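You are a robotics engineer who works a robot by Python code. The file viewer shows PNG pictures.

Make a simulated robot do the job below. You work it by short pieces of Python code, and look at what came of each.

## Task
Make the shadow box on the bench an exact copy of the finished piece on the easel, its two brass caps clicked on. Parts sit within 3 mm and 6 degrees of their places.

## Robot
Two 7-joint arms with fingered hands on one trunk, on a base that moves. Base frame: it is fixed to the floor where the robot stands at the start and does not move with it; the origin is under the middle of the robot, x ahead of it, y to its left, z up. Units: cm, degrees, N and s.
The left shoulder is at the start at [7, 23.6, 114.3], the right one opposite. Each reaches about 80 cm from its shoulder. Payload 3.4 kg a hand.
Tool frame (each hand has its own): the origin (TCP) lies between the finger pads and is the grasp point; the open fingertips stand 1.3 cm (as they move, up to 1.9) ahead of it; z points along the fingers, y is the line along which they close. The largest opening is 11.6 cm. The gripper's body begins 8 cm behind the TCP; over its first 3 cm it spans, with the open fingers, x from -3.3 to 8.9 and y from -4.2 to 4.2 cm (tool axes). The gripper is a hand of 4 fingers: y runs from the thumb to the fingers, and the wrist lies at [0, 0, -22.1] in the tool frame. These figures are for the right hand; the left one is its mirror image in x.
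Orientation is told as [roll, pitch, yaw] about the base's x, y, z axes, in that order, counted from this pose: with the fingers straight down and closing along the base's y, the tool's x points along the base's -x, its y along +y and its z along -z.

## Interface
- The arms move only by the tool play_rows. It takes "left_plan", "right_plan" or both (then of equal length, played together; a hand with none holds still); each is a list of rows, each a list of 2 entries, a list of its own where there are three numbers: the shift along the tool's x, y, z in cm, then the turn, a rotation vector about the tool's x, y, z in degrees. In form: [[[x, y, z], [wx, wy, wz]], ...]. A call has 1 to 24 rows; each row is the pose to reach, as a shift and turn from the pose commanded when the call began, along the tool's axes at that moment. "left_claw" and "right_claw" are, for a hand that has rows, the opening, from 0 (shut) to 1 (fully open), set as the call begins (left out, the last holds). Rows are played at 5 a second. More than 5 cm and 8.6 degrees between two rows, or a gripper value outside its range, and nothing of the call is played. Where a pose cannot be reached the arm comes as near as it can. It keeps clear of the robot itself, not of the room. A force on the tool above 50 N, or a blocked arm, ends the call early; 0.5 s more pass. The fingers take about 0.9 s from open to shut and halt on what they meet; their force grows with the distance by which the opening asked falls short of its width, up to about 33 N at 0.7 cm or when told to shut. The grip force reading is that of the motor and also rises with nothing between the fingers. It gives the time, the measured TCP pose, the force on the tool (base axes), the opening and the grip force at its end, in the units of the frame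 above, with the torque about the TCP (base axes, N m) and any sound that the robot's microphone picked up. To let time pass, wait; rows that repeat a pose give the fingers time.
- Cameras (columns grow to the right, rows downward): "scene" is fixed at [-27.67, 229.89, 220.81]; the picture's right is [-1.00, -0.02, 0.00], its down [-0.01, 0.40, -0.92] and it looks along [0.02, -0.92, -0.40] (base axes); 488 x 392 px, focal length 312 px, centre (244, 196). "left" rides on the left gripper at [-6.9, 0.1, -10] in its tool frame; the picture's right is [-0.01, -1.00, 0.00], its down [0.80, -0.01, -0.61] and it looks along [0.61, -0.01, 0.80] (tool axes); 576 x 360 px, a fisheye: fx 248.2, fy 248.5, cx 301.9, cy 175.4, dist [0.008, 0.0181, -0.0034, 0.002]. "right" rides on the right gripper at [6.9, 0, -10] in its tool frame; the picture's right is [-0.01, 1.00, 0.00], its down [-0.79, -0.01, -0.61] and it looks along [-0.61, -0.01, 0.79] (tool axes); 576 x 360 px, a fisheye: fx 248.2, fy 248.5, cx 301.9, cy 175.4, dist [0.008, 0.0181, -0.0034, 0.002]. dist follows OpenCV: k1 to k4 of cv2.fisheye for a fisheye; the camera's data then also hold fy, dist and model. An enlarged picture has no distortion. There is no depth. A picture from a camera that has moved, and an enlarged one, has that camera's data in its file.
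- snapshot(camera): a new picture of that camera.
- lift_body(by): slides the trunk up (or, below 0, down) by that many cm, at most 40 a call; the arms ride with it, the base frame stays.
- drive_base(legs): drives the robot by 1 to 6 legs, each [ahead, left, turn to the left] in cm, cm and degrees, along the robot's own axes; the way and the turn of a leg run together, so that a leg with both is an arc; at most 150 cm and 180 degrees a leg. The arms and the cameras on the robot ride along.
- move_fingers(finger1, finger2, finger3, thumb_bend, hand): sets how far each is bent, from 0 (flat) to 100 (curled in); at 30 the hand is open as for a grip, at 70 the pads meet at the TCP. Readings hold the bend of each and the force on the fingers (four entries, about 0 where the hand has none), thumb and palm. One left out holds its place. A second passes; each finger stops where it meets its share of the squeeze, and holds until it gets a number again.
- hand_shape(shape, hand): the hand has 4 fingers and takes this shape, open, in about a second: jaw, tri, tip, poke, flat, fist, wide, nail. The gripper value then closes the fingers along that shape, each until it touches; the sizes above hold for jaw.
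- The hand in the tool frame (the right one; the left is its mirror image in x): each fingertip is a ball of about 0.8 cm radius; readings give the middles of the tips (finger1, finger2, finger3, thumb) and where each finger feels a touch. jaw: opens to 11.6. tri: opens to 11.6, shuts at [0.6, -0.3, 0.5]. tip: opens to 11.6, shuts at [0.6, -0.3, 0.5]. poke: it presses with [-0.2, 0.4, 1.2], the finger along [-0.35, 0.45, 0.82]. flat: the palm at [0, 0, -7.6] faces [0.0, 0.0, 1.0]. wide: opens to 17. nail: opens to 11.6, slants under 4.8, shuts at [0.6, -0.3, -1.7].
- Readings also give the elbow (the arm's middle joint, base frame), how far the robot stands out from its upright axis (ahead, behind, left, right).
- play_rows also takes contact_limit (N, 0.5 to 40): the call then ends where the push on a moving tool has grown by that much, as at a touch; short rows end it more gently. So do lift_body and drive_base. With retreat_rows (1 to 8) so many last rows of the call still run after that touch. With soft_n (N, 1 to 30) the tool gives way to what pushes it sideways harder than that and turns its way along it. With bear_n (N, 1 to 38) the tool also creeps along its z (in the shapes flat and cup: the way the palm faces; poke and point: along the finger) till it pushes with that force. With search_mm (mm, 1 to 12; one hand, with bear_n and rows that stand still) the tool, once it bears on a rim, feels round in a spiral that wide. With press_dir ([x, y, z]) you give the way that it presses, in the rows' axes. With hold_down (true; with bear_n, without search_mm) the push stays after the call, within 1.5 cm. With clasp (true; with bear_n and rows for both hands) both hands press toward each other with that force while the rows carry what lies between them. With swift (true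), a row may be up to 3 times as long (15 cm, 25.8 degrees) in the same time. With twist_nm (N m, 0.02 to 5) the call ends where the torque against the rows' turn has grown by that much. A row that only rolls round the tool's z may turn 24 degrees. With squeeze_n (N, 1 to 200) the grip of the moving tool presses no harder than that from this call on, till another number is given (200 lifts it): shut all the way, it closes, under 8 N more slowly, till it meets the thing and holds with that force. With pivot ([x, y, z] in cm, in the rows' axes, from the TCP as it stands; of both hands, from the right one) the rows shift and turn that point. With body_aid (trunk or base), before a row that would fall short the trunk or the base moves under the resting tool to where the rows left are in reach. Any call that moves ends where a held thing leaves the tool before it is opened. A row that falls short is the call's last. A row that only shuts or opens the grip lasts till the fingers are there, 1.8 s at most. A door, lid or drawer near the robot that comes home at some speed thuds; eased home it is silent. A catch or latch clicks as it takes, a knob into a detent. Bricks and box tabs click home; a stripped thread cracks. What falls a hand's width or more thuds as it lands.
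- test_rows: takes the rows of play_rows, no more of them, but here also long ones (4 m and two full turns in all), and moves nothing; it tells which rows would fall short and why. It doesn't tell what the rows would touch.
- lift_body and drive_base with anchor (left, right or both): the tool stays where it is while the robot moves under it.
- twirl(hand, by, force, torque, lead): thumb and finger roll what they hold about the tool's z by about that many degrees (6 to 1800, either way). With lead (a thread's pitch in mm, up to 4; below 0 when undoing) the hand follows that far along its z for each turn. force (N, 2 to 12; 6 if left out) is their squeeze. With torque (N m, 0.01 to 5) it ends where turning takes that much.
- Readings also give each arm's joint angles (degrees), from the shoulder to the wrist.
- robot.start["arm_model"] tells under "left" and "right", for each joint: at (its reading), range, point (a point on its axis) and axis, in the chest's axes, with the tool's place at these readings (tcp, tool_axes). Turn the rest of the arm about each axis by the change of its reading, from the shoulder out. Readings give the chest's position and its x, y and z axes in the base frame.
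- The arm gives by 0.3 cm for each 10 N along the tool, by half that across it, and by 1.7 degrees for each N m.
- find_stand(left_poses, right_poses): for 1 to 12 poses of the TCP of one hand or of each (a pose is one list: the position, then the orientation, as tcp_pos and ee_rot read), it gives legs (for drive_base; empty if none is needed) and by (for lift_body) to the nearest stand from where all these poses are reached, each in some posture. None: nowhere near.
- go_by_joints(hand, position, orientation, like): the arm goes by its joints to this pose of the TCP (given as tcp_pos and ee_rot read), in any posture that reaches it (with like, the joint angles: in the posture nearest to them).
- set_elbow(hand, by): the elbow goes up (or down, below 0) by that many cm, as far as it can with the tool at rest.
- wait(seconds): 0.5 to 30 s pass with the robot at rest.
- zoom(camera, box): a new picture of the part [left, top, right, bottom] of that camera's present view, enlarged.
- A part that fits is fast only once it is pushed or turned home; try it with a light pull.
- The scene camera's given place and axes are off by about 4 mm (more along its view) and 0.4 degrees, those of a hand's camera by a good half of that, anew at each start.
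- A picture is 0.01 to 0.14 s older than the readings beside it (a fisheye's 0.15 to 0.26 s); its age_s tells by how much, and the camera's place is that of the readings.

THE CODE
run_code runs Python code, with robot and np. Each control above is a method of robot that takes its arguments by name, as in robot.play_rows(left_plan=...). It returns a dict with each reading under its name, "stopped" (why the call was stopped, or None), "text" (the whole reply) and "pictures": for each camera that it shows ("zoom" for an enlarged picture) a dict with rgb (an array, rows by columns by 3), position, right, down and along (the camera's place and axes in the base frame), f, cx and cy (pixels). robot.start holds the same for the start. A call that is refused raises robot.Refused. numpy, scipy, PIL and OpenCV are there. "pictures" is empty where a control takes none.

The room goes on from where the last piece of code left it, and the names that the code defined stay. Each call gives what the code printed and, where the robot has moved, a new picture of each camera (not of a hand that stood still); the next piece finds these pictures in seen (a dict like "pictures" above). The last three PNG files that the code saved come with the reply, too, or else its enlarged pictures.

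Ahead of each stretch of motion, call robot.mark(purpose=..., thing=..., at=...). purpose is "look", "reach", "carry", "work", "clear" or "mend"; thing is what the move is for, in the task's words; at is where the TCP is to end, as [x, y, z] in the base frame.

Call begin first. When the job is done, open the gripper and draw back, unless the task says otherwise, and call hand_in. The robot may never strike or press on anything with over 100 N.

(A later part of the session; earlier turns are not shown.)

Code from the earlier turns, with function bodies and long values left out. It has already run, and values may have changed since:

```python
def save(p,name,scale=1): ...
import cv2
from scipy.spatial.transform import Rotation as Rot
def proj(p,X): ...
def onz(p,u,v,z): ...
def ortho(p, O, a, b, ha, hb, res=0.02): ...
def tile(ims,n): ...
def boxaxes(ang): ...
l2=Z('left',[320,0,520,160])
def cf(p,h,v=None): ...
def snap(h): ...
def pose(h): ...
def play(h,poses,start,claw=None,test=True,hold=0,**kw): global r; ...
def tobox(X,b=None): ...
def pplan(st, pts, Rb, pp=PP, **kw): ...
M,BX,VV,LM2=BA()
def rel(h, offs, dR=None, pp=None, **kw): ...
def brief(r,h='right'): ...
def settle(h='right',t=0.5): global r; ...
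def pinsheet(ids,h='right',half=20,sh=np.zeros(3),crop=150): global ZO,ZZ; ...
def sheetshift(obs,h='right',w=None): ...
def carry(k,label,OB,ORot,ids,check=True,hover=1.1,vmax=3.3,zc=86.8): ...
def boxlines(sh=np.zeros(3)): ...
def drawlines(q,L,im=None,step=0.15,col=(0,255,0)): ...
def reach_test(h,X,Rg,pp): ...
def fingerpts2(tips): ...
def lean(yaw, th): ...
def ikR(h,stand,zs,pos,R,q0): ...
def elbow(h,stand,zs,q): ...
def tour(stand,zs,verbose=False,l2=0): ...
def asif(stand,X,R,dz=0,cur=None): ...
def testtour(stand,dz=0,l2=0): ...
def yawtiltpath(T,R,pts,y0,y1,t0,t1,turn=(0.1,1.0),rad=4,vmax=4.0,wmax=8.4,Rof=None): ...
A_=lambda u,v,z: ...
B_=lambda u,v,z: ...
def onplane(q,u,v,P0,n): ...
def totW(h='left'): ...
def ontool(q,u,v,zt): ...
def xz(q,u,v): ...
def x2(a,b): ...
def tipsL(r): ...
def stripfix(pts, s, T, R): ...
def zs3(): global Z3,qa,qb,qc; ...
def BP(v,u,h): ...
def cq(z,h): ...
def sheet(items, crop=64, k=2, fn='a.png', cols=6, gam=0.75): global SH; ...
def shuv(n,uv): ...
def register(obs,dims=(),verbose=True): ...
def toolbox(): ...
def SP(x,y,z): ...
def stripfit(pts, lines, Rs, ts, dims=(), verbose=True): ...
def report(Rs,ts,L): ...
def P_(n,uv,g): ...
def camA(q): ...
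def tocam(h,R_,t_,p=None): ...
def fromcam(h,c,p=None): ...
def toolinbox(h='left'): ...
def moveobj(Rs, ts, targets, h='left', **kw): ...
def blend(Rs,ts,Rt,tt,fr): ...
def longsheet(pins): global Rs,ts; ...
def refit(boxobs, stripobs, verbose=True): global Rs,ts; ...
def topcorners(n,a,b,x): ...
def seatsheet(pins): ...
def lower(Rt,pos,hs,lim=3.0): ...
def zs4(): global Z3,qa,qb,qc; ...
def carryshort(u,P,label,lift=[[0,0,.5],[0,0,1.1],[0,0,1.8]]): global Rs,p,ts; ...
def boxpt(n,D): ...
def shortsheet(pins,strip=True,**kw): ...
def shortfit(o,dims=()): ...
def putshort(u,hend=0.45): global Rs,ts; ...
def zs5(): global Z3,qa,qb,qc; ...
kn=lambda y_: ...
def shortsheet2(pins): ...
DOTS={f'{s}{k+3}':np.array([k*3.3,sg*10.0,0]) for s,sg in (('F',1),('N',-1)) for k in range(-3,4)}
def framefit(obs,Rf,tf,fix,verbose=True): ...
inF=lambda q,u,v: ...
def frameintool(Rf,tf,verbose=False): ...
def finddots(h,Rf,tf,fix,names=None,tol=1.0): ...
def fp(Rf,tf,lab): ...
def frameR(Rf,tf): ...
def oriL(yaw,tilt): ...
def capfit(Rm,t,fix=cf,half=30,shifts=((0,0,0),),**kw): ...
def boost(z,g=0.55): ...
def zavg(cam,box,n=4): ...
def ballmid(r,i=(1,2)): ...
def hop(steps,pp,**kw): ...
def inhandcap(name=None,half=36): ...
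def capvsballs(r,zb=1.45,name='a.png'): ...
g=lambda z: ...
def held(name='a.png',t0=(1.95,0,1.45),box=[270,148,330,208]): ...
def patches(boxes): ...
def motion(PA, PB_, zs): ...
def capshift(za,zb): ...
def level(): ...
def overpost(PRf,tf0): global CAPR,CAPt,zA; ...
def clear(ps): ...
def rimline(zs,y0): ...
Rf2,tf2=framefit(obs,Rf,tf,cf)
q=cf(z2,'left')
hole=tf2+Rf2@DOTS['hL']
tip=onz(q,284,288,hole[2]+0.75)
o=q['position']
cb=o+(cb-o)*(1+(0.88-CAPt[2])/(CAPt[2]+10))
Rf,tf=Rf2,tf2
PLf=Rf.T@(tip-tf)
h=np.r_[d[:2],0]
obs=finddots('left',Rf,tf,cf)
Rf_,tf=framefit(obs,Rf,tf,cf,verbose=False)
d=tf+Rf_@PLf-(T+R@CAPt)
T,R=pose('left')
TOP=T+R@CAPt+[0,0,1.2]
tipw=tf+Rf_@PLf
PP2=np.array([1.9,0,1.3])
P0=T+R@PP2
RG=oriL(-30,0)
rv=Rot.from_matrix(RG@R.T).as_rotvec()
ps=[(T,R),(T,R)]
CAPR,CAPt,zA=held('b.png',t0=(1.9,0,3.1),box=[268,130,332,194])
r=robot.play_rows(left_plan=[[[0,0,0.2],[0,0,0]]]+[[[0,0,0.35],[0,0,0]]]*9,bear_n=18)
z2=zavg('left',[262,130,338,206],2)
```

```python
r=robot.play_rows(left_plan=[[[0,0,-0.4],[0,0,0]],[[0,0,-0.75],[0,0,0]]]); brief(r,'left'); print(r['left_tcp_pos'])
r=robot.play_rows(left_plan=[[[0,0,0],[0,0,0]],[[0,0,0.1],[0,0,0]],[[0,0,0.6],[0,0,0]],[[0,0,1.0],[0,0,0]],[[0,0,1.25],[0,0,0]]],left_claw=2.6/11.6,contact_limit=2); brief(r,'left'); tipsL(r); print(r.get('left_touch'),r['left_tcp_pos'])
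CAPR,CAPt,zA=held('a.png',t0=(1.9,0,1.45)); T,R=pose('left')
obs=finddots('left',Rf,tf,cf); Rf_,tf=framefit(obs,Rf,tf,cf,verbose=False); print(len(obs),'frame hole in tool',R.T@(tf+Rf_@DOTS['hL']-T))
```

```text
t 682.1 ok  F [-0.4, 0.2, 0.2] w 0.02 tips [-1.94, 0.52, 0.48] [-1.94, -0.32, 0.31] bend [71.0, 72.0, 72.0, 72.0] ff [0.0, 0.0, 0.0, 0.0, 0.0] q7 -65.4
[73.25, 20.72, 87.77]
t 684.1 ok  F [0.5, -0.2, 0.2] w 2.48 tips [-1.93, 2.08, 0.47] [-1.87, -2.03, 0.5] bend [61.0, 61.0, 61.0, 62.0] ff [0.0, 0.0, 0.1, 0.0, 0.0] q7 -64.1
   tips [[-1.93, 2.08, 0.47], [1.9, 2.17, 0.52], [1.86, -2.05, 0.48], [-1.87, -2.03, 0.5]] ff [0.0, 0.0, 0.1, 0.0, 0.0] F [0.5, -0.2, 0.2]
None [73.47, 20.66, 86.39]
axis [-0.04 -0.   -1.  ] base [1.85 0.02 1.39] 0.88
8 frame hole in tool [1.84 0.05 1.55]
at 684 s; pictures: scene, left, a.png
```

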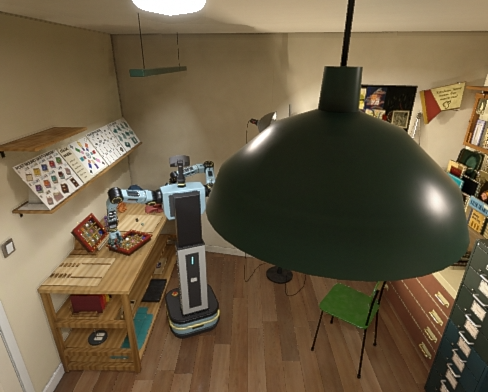

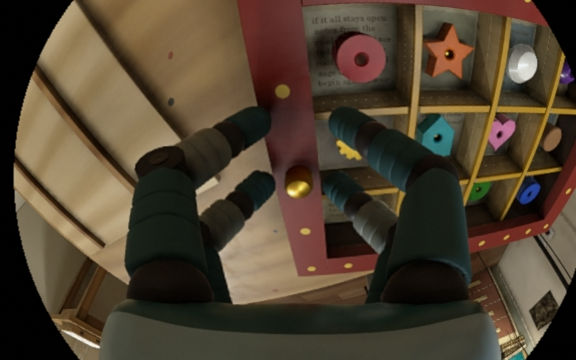

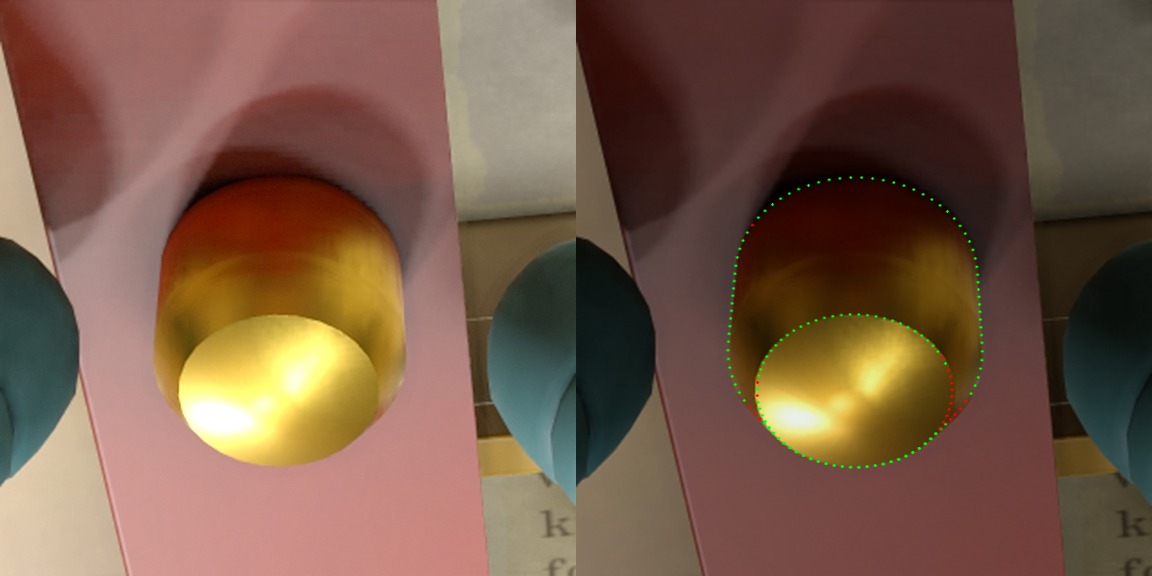

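```python
r=robot.play_rows(left_plan=[[[0.03,0,0.15],[0,0,0]]]*2); print(r['left_tcp_pos'])
r=robot.play_rows(left_plan=[[[0,0,0],[0,0,0]]]*4,left_claw=0.5/11.6,squeeze_n=10); brief(r,'left'); tipsL(r); print(r.get('left_touch'),r['left_tcp_pos'],r.get('left_mean force'))
z0=zavg('left',[270,148,330,208],2)
r=robot.play_rows(left_plan=[[[0,0,-0.1],[0,0,0]],[[0,0,-0.2],[0,0,0]],[[0,0,-0.3],[0,0,0]],[[0,0,-0.4],[0,0,0]]],contact_limit=2.5); brief(r,'left'); tipsL(r); print(r.get('left_touch'),r['left_tcp_pos'],r['stopped'])
z1=zavg('left',[270,148,330,208],2); save(tile([boost(z0,0.7),boost(z1,0.7)],2),'a.png')
```

```text
[73.39, 20.63, 86.19]
t 690.4 ok  F [3.6, 4.6, 2.9] w 1.08 tips [-1.88, 1.64, 0.56] [-1.87, -0.48, 0.13] bend [65.0, 68.0, 65.0, 68.0] ff [9.9, 7.6, 10.7, 0.0, 0.0] q7 -62.8
   tips [[-1.88, 1.64, 0.56], [1.95, 1.13, 0.42], [1.85, -1.62, 0.47], [-1.87, -0.48, 0.13]] ff [9.9, 7.6, 10.7, 0.0, 0.0] F [3.6, 4.6, 2.9]
[[-2.23, 1.66, 1.4], [1.52, 0.95, 1.0], [1.87, -1.12, 0.5], None] [73.51, 20.92, 86.15] [3.15, 4.54, 2.32]
t 691.6 STOP stopped in row 3 (left hand): the force on the tool changed by as much as was asked; the c F [2.3, -0.4, 2.4] w 0.91 tips [-1.93, 0.61, 0.29] [-1.93, -0.54, 0.08] bend [72.0, 71.0, 66.0, 68.0] ff [0.0, 9.5, 8.6, 0.0, 0.1] q7 -63.9
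   tips [[-1.93, 0.61, 0.29], [1.96, 0.82, 0.23], [1.89, -1.3, 0.38], [-1.93, -0.54, 0.08]] ff [0.0, 9.5, 8.6, 0.0, 0.1] F [2.3, -0.4, 2.4]
[None, [1.86, 0.49, 0.53], [1.86, -1.14, 0.47], None] [73.39, 20.77, 86.45] stopped in row 3 (left hand): the force on the tool changed by as much as was asked; the commanded pose now lies on the row's line, as far along as the tool got
at 692 s; pictures: scene, left, a.png
```

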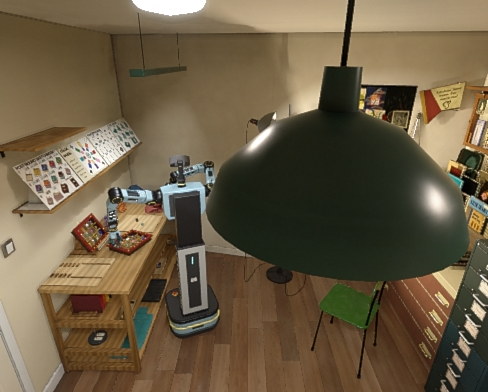

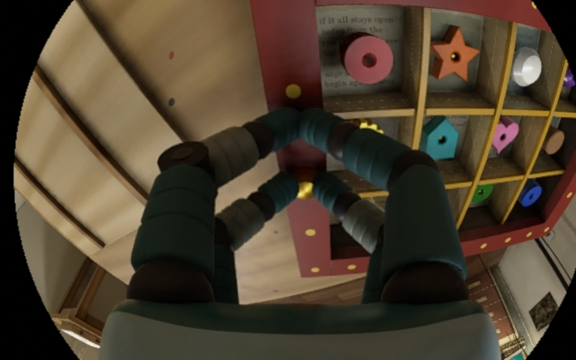

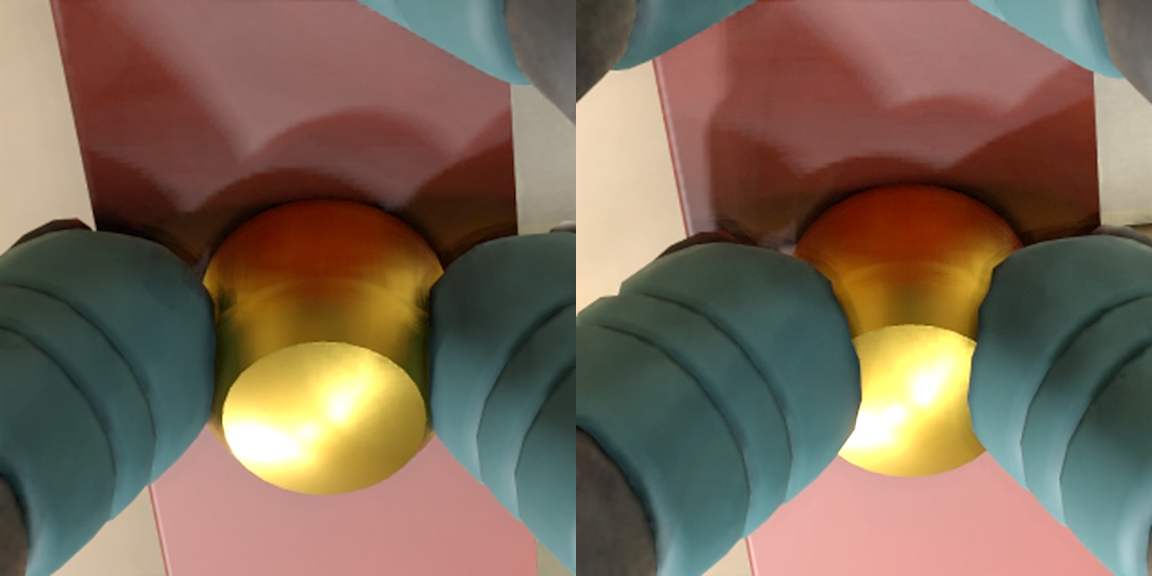

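```python
st=pose('left'); RG=oriL(-22.8,-8); END=np.array([70.5,7.5,100.0])
robot.mark(purpose='clear',thing='shadow box',at=END.tolist())
r=robot.play_rows(left_plan=[[[0,0,0],[0,0,0]],[[0,0,-0.5],[0,0,0]],[[0,0,-2.2],[0,0,0]]],left_claw=3.0/11.6,squeeze_n=200); brief(r,'left')
st=pose('left')
ps=pplan(st,[st[0]+[0,-1,4.5],END],RG,pp=np.zeros(3),rad=3,vmax=4.0)
r=play('left',ps,st,claw=1.0); brief(r,'left')
p=settle('left'); uv=proj(p,BP(0,0,2))[0]; print(uv)
z=zavg('left',[uv[0]-150,max(uv[1]-125,0),uv[0]+150,uv[1]+125],3); save(boost(z,0.8),'a.png',1.5)
obs=finddots('left',Rf,tf,cf); Rf_,tf_=framefit(obs,Rf,tf,cf); print(len(obs),tf_,tobox(tf_),Rf_[:,2],np.degrees(Rot.from_matrix(Rf_@Rf.T).as_rotvec()))
```

```text
t 693.4 ok  F [1.4, -0.2, 0.3] w 3.13 tips [-1.88, 2.34, 0.43] [-1.89, -2.32, 0.38] bend [60.0, 60.0, 60.0, 59.0] ff [0.0, 0.0, 0.0, 0.0, 0.1] q7 -66.0
t 695.3 ok  F [0.1, -0.3, -0.6] w 11.61 tips [-1.91, 6.57, 0.43] [-1.91, -6.61, 0.49] bend [30.0, 30.0, 30.0, 29.0] ff [0.1, 0.0, 0.0, 0.1, 0.1] q7 -32.4
[294.34 134.94]
{'l F0': [-0.2, 0.5], 'l F1': [0.2, 0.8], 'l F2': [0.3, 0.6], 'l F3': [0.1, 0.5], 'l F4': [-0.2, 0.2], 'l F5': [-0.3, 0.0], 'l F6': [-0.5, -0.1], 'l N0': [1.2, -0.1], 'l N1': [0.7, -0.2], 'l N2': [0.2, -0.2], 'l N3': [-0.2, -0.2], 'l N4': [-0.7, -0.2], 'l N5': [-1.3, -0.2], 'l L0': [0.7, 0.3], 'l L1': [-1.0, -2.0], 'l R1': [0.2, -1.2], 'l R3': [1.0, -0.2]}
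17 [66.43  9.28 85.17] [-0.03 -0.6  85.17] [-0.01  0.   -1.  ] [ 0.02  0.29 -0.73]
at 696 s; pictures: scene, left, a.png
```

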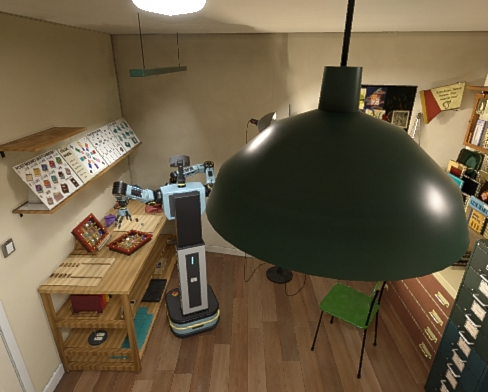

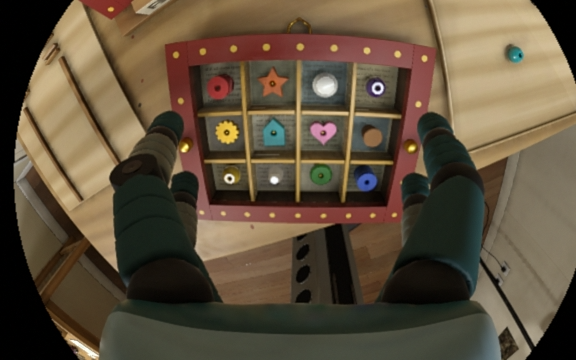

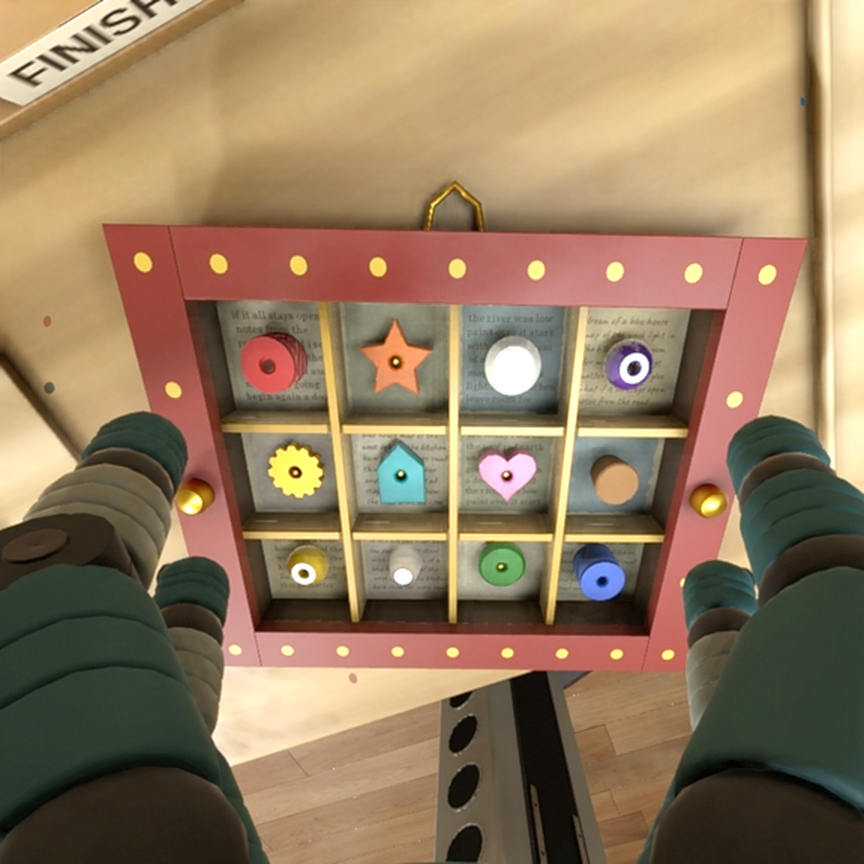

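```python
up=Rf_@np.array([0,1,0.]); lf=Rf_@np.array([1,0,0.]); print(up,lf,boxaxes(BX[3]))
if up@boxaxes(BX[3])[0]<0: up=-up
ctr=tf_-np.array([0,0,4.2-1.0])
zb=zavg('left',[uv[0]-125,uv[1]-100,uv[0]+125,uv[1]+100],4)
ob_=ortho(cf(zb,'left'),ctr,-lf,-up,15,12.5,0.03)
pr=snap('right'); save(tile([pr['rgb'],snap('left')['rgb']],1),'c.png')
ze=zavg('right',[440,120,530,225],4)
save(ob_,'a.png'); 
zs=zavg('scene',[68,210,114,256],4)
im=cv2.resize(zs['rgb'].astype(np.float32),None,fx=2,fy=2,interpolation=cv2.INTER_CUBIC)
src=np.float32([(168,342),(500,44),(793,401),(515,716)]); k=24
dst=np.float32([(0,0),(29*k,0),(29*k,23.4*k),(0,23.4*k)])
es=np.clip(cv2.warpPerspective(im,cv2.getPerspectiveTransform(src,dst),(int(29*k),int(23.4*k)),flags=cv2.INTER_CUBIC),0,255).astype(np.uint8)
save(tile([es,np.rot90(boost(ze,0.8),2).copy()],2),'b.png')
```

```text
[ 0.92 -0.4  -0.01] [ 0.4   0.92 -0.  ] (array([ 0.92, -0.39,  0.  ]), array([0.39, 0.92, 0.  ]))
at 696 s; pictures: c.png, a.png, b.png
```

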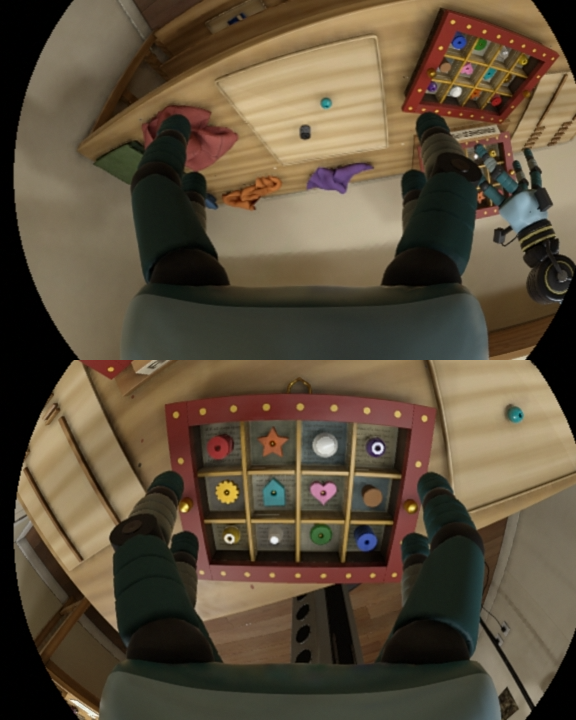

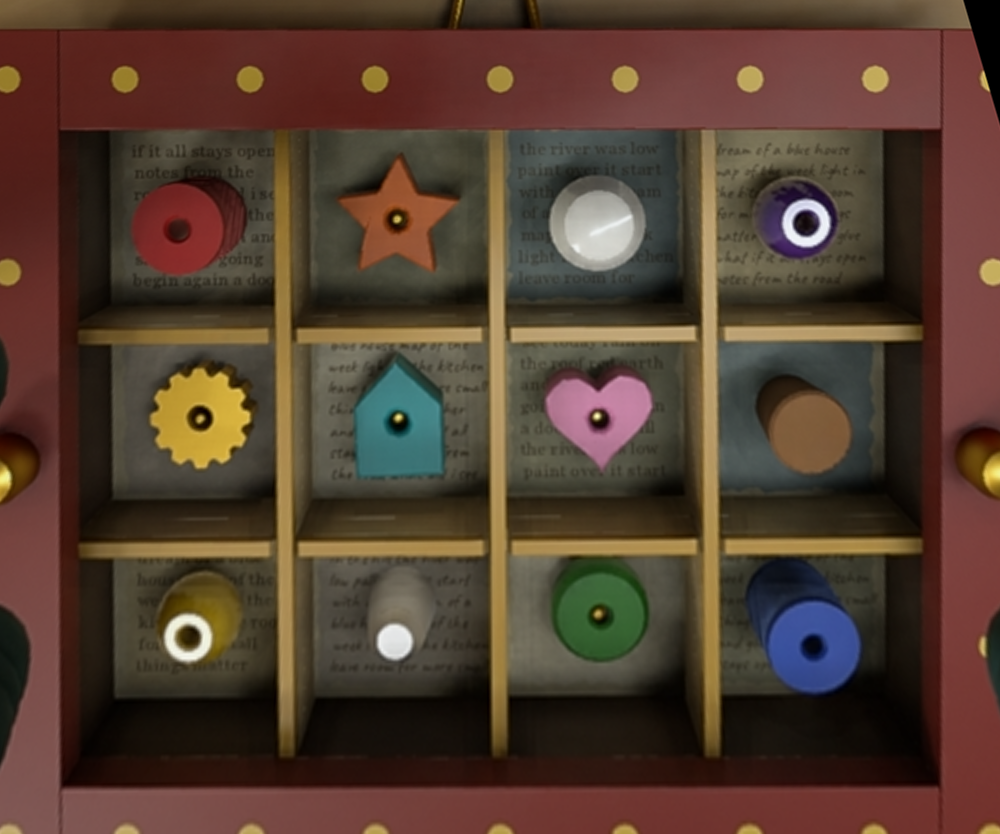

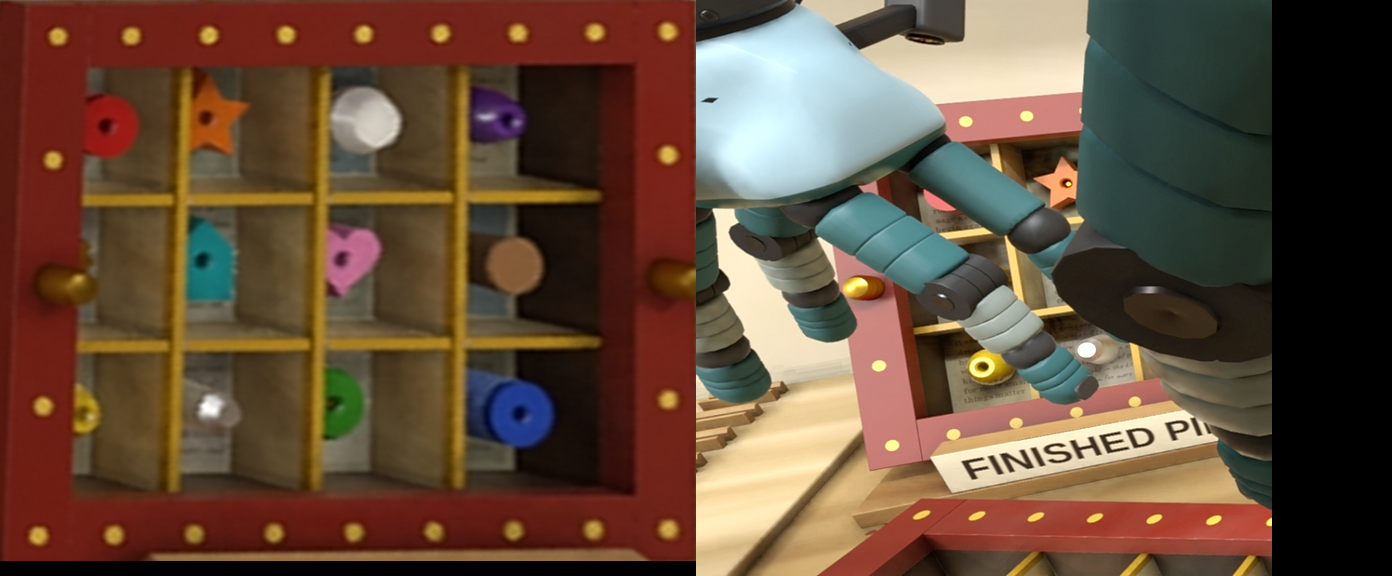

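```python
from scipy import ndimage as ndi
ims=[]
for n,(v,u),hue in (('star',(6,3),(4,16)),('gear',(0,9),(17,32)),('house',(0,3),(80,100)),('heart',(0,-3),(150,175))):
    X=tf_+up*v+lf*u-[0,0,3.2]
    z=cf(zavg('left',np.r_[proj(p,X)[0]-24,proj(p,X)[0]+24],4),'left'); o=ortho(z,X,-lf,-up,2.5,2.5,0.0125)
    hsv=cv2.cvtColor(cv2.GaussianBlur(o,(0,0),1.5),cv2.COLOR_RGB2HSV); m=(hsv[...,0]>=hue[0])&(hsv[...,0]<=hue[1])&(hsv[...,1]>(150 if n in('gear','star') else 60))
    lab,k=ndi.label(m); j=np.argmax([((lab==i)[120:280,120:280]).sum() for i in range(1,k+1)])+1; m=lab==j
    vv=hsv[...,2][m]; m&=hsv[...,2]>0.72*np.median(vv); m=ndi.binary_fill_holes(ndi.binary_opening(m,iterations=1)); lab,k=ndi.label(m); m=lab==np.argmax(np.bincount(lab.ravel())[1:])+1
    cy,cx=ndi.center_of_mass(m); th=np.radians(np.arange(0,360,0.5)); rr=np.arange(0,190,0.5)
    prof=np.array([ndi.map_coordinates(m.astype(float),[cy-rr*np.cos(t),cx+rr*np.sin(t)],order=1).sum()*0.5 for t in th])
    F=np.fft.rfft(prof)
    if n in('gear','star'):
        N=5 if n=='star' else 8+int(np.argmax(abs(F[8:24]))); ang=np.degrees(-np.angle(F[N]))/N; print(n,'teeth',N,'turn clockwise',round(ang,1))
    else:
        sc=[(np.abs(np.roll(prof,-s)-np.roll(prof[::-1],s+1)).mean(),s*0.5) for s in range(-30,31)]; print(n,'turn clockwise',min(sc)[1])
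    o=boost({'rgb':o},0.8).copy(); cs,_=cv2.findContours(m.astype(np.uint8),cv2.RETR_EXTERNAL,cv2.CHAIN_APPROX_NONE); cv2.drawContours(o,cs,-1,(255,255,255),1); cv2.line(o,(int(cx),0),(int(cx),400),(0,0,255),1); ims.append(o)
save(tile(ims,4),'a.png'); save(l2,'b.png',1.5)
```

```text
star teeth 5 turn clockwise 0.8
gear teeth 12 turn clockwise -1.3
house turn clockwise -2.5
heart turn clockwise -2.5
at 696 s; pictures: a.png, b.png
```

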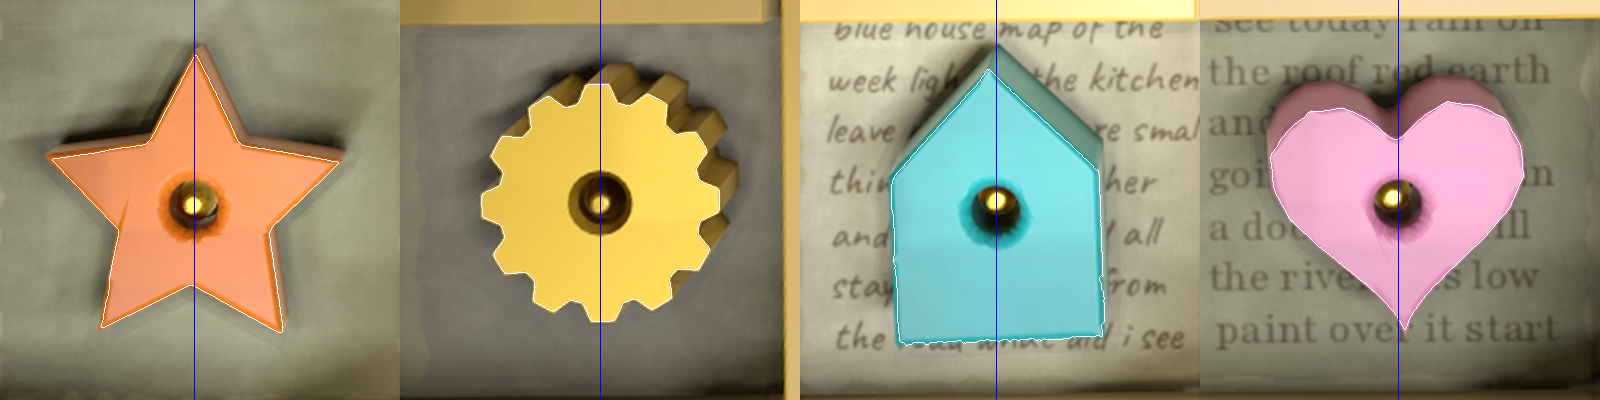

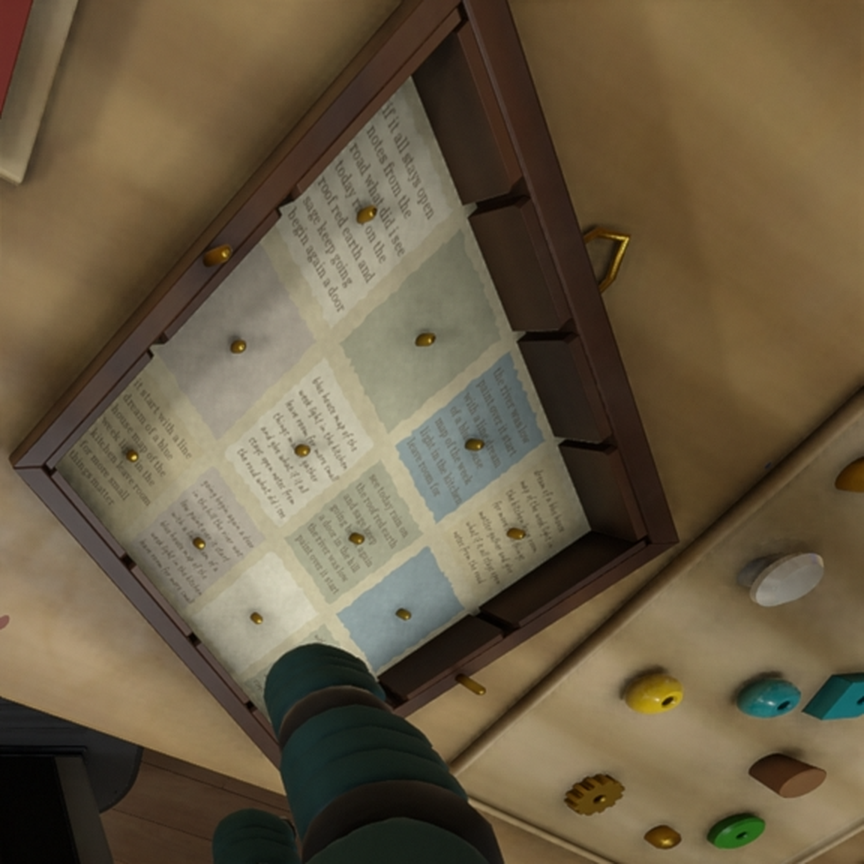

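```python
ims=[]
for k in ('hR','hL'):
    X=tf_+Rf_@DOTS[k]+[0,0,0.5]
    for cam,hf in (('right',10),('left',16)):
        u,v=proj(snap(cam),X)[0]; z=zavg(cam,[u-hf,v-hf,u+hf,v+hf],3); ims.append(cv2.resize(boost(z,0.8),(400,400)))
save(tile(ims,4),'a.png')
print(r['left_tcp_pos'],r['left_width'],r['right_tcp_pos'],r['right_width'])
```

```text
[70.83, 7.42, 99.84] 11.61 [40.04, -18.33, 111.89] 11.58
at 696 s; pictures: a.png
```

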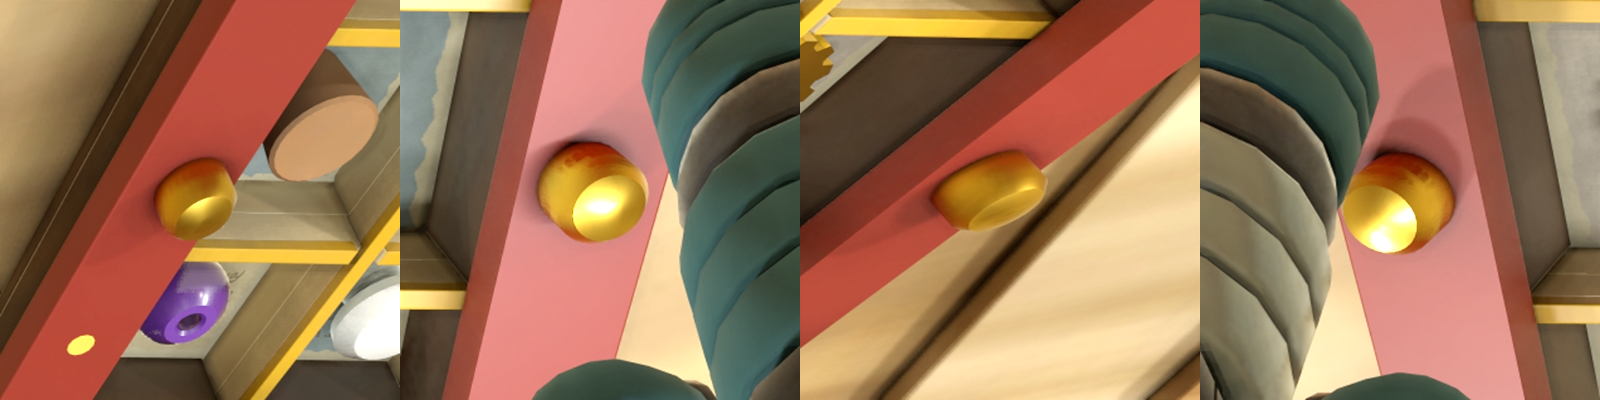

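Request:
hand_in()

```text
Handed in.
```

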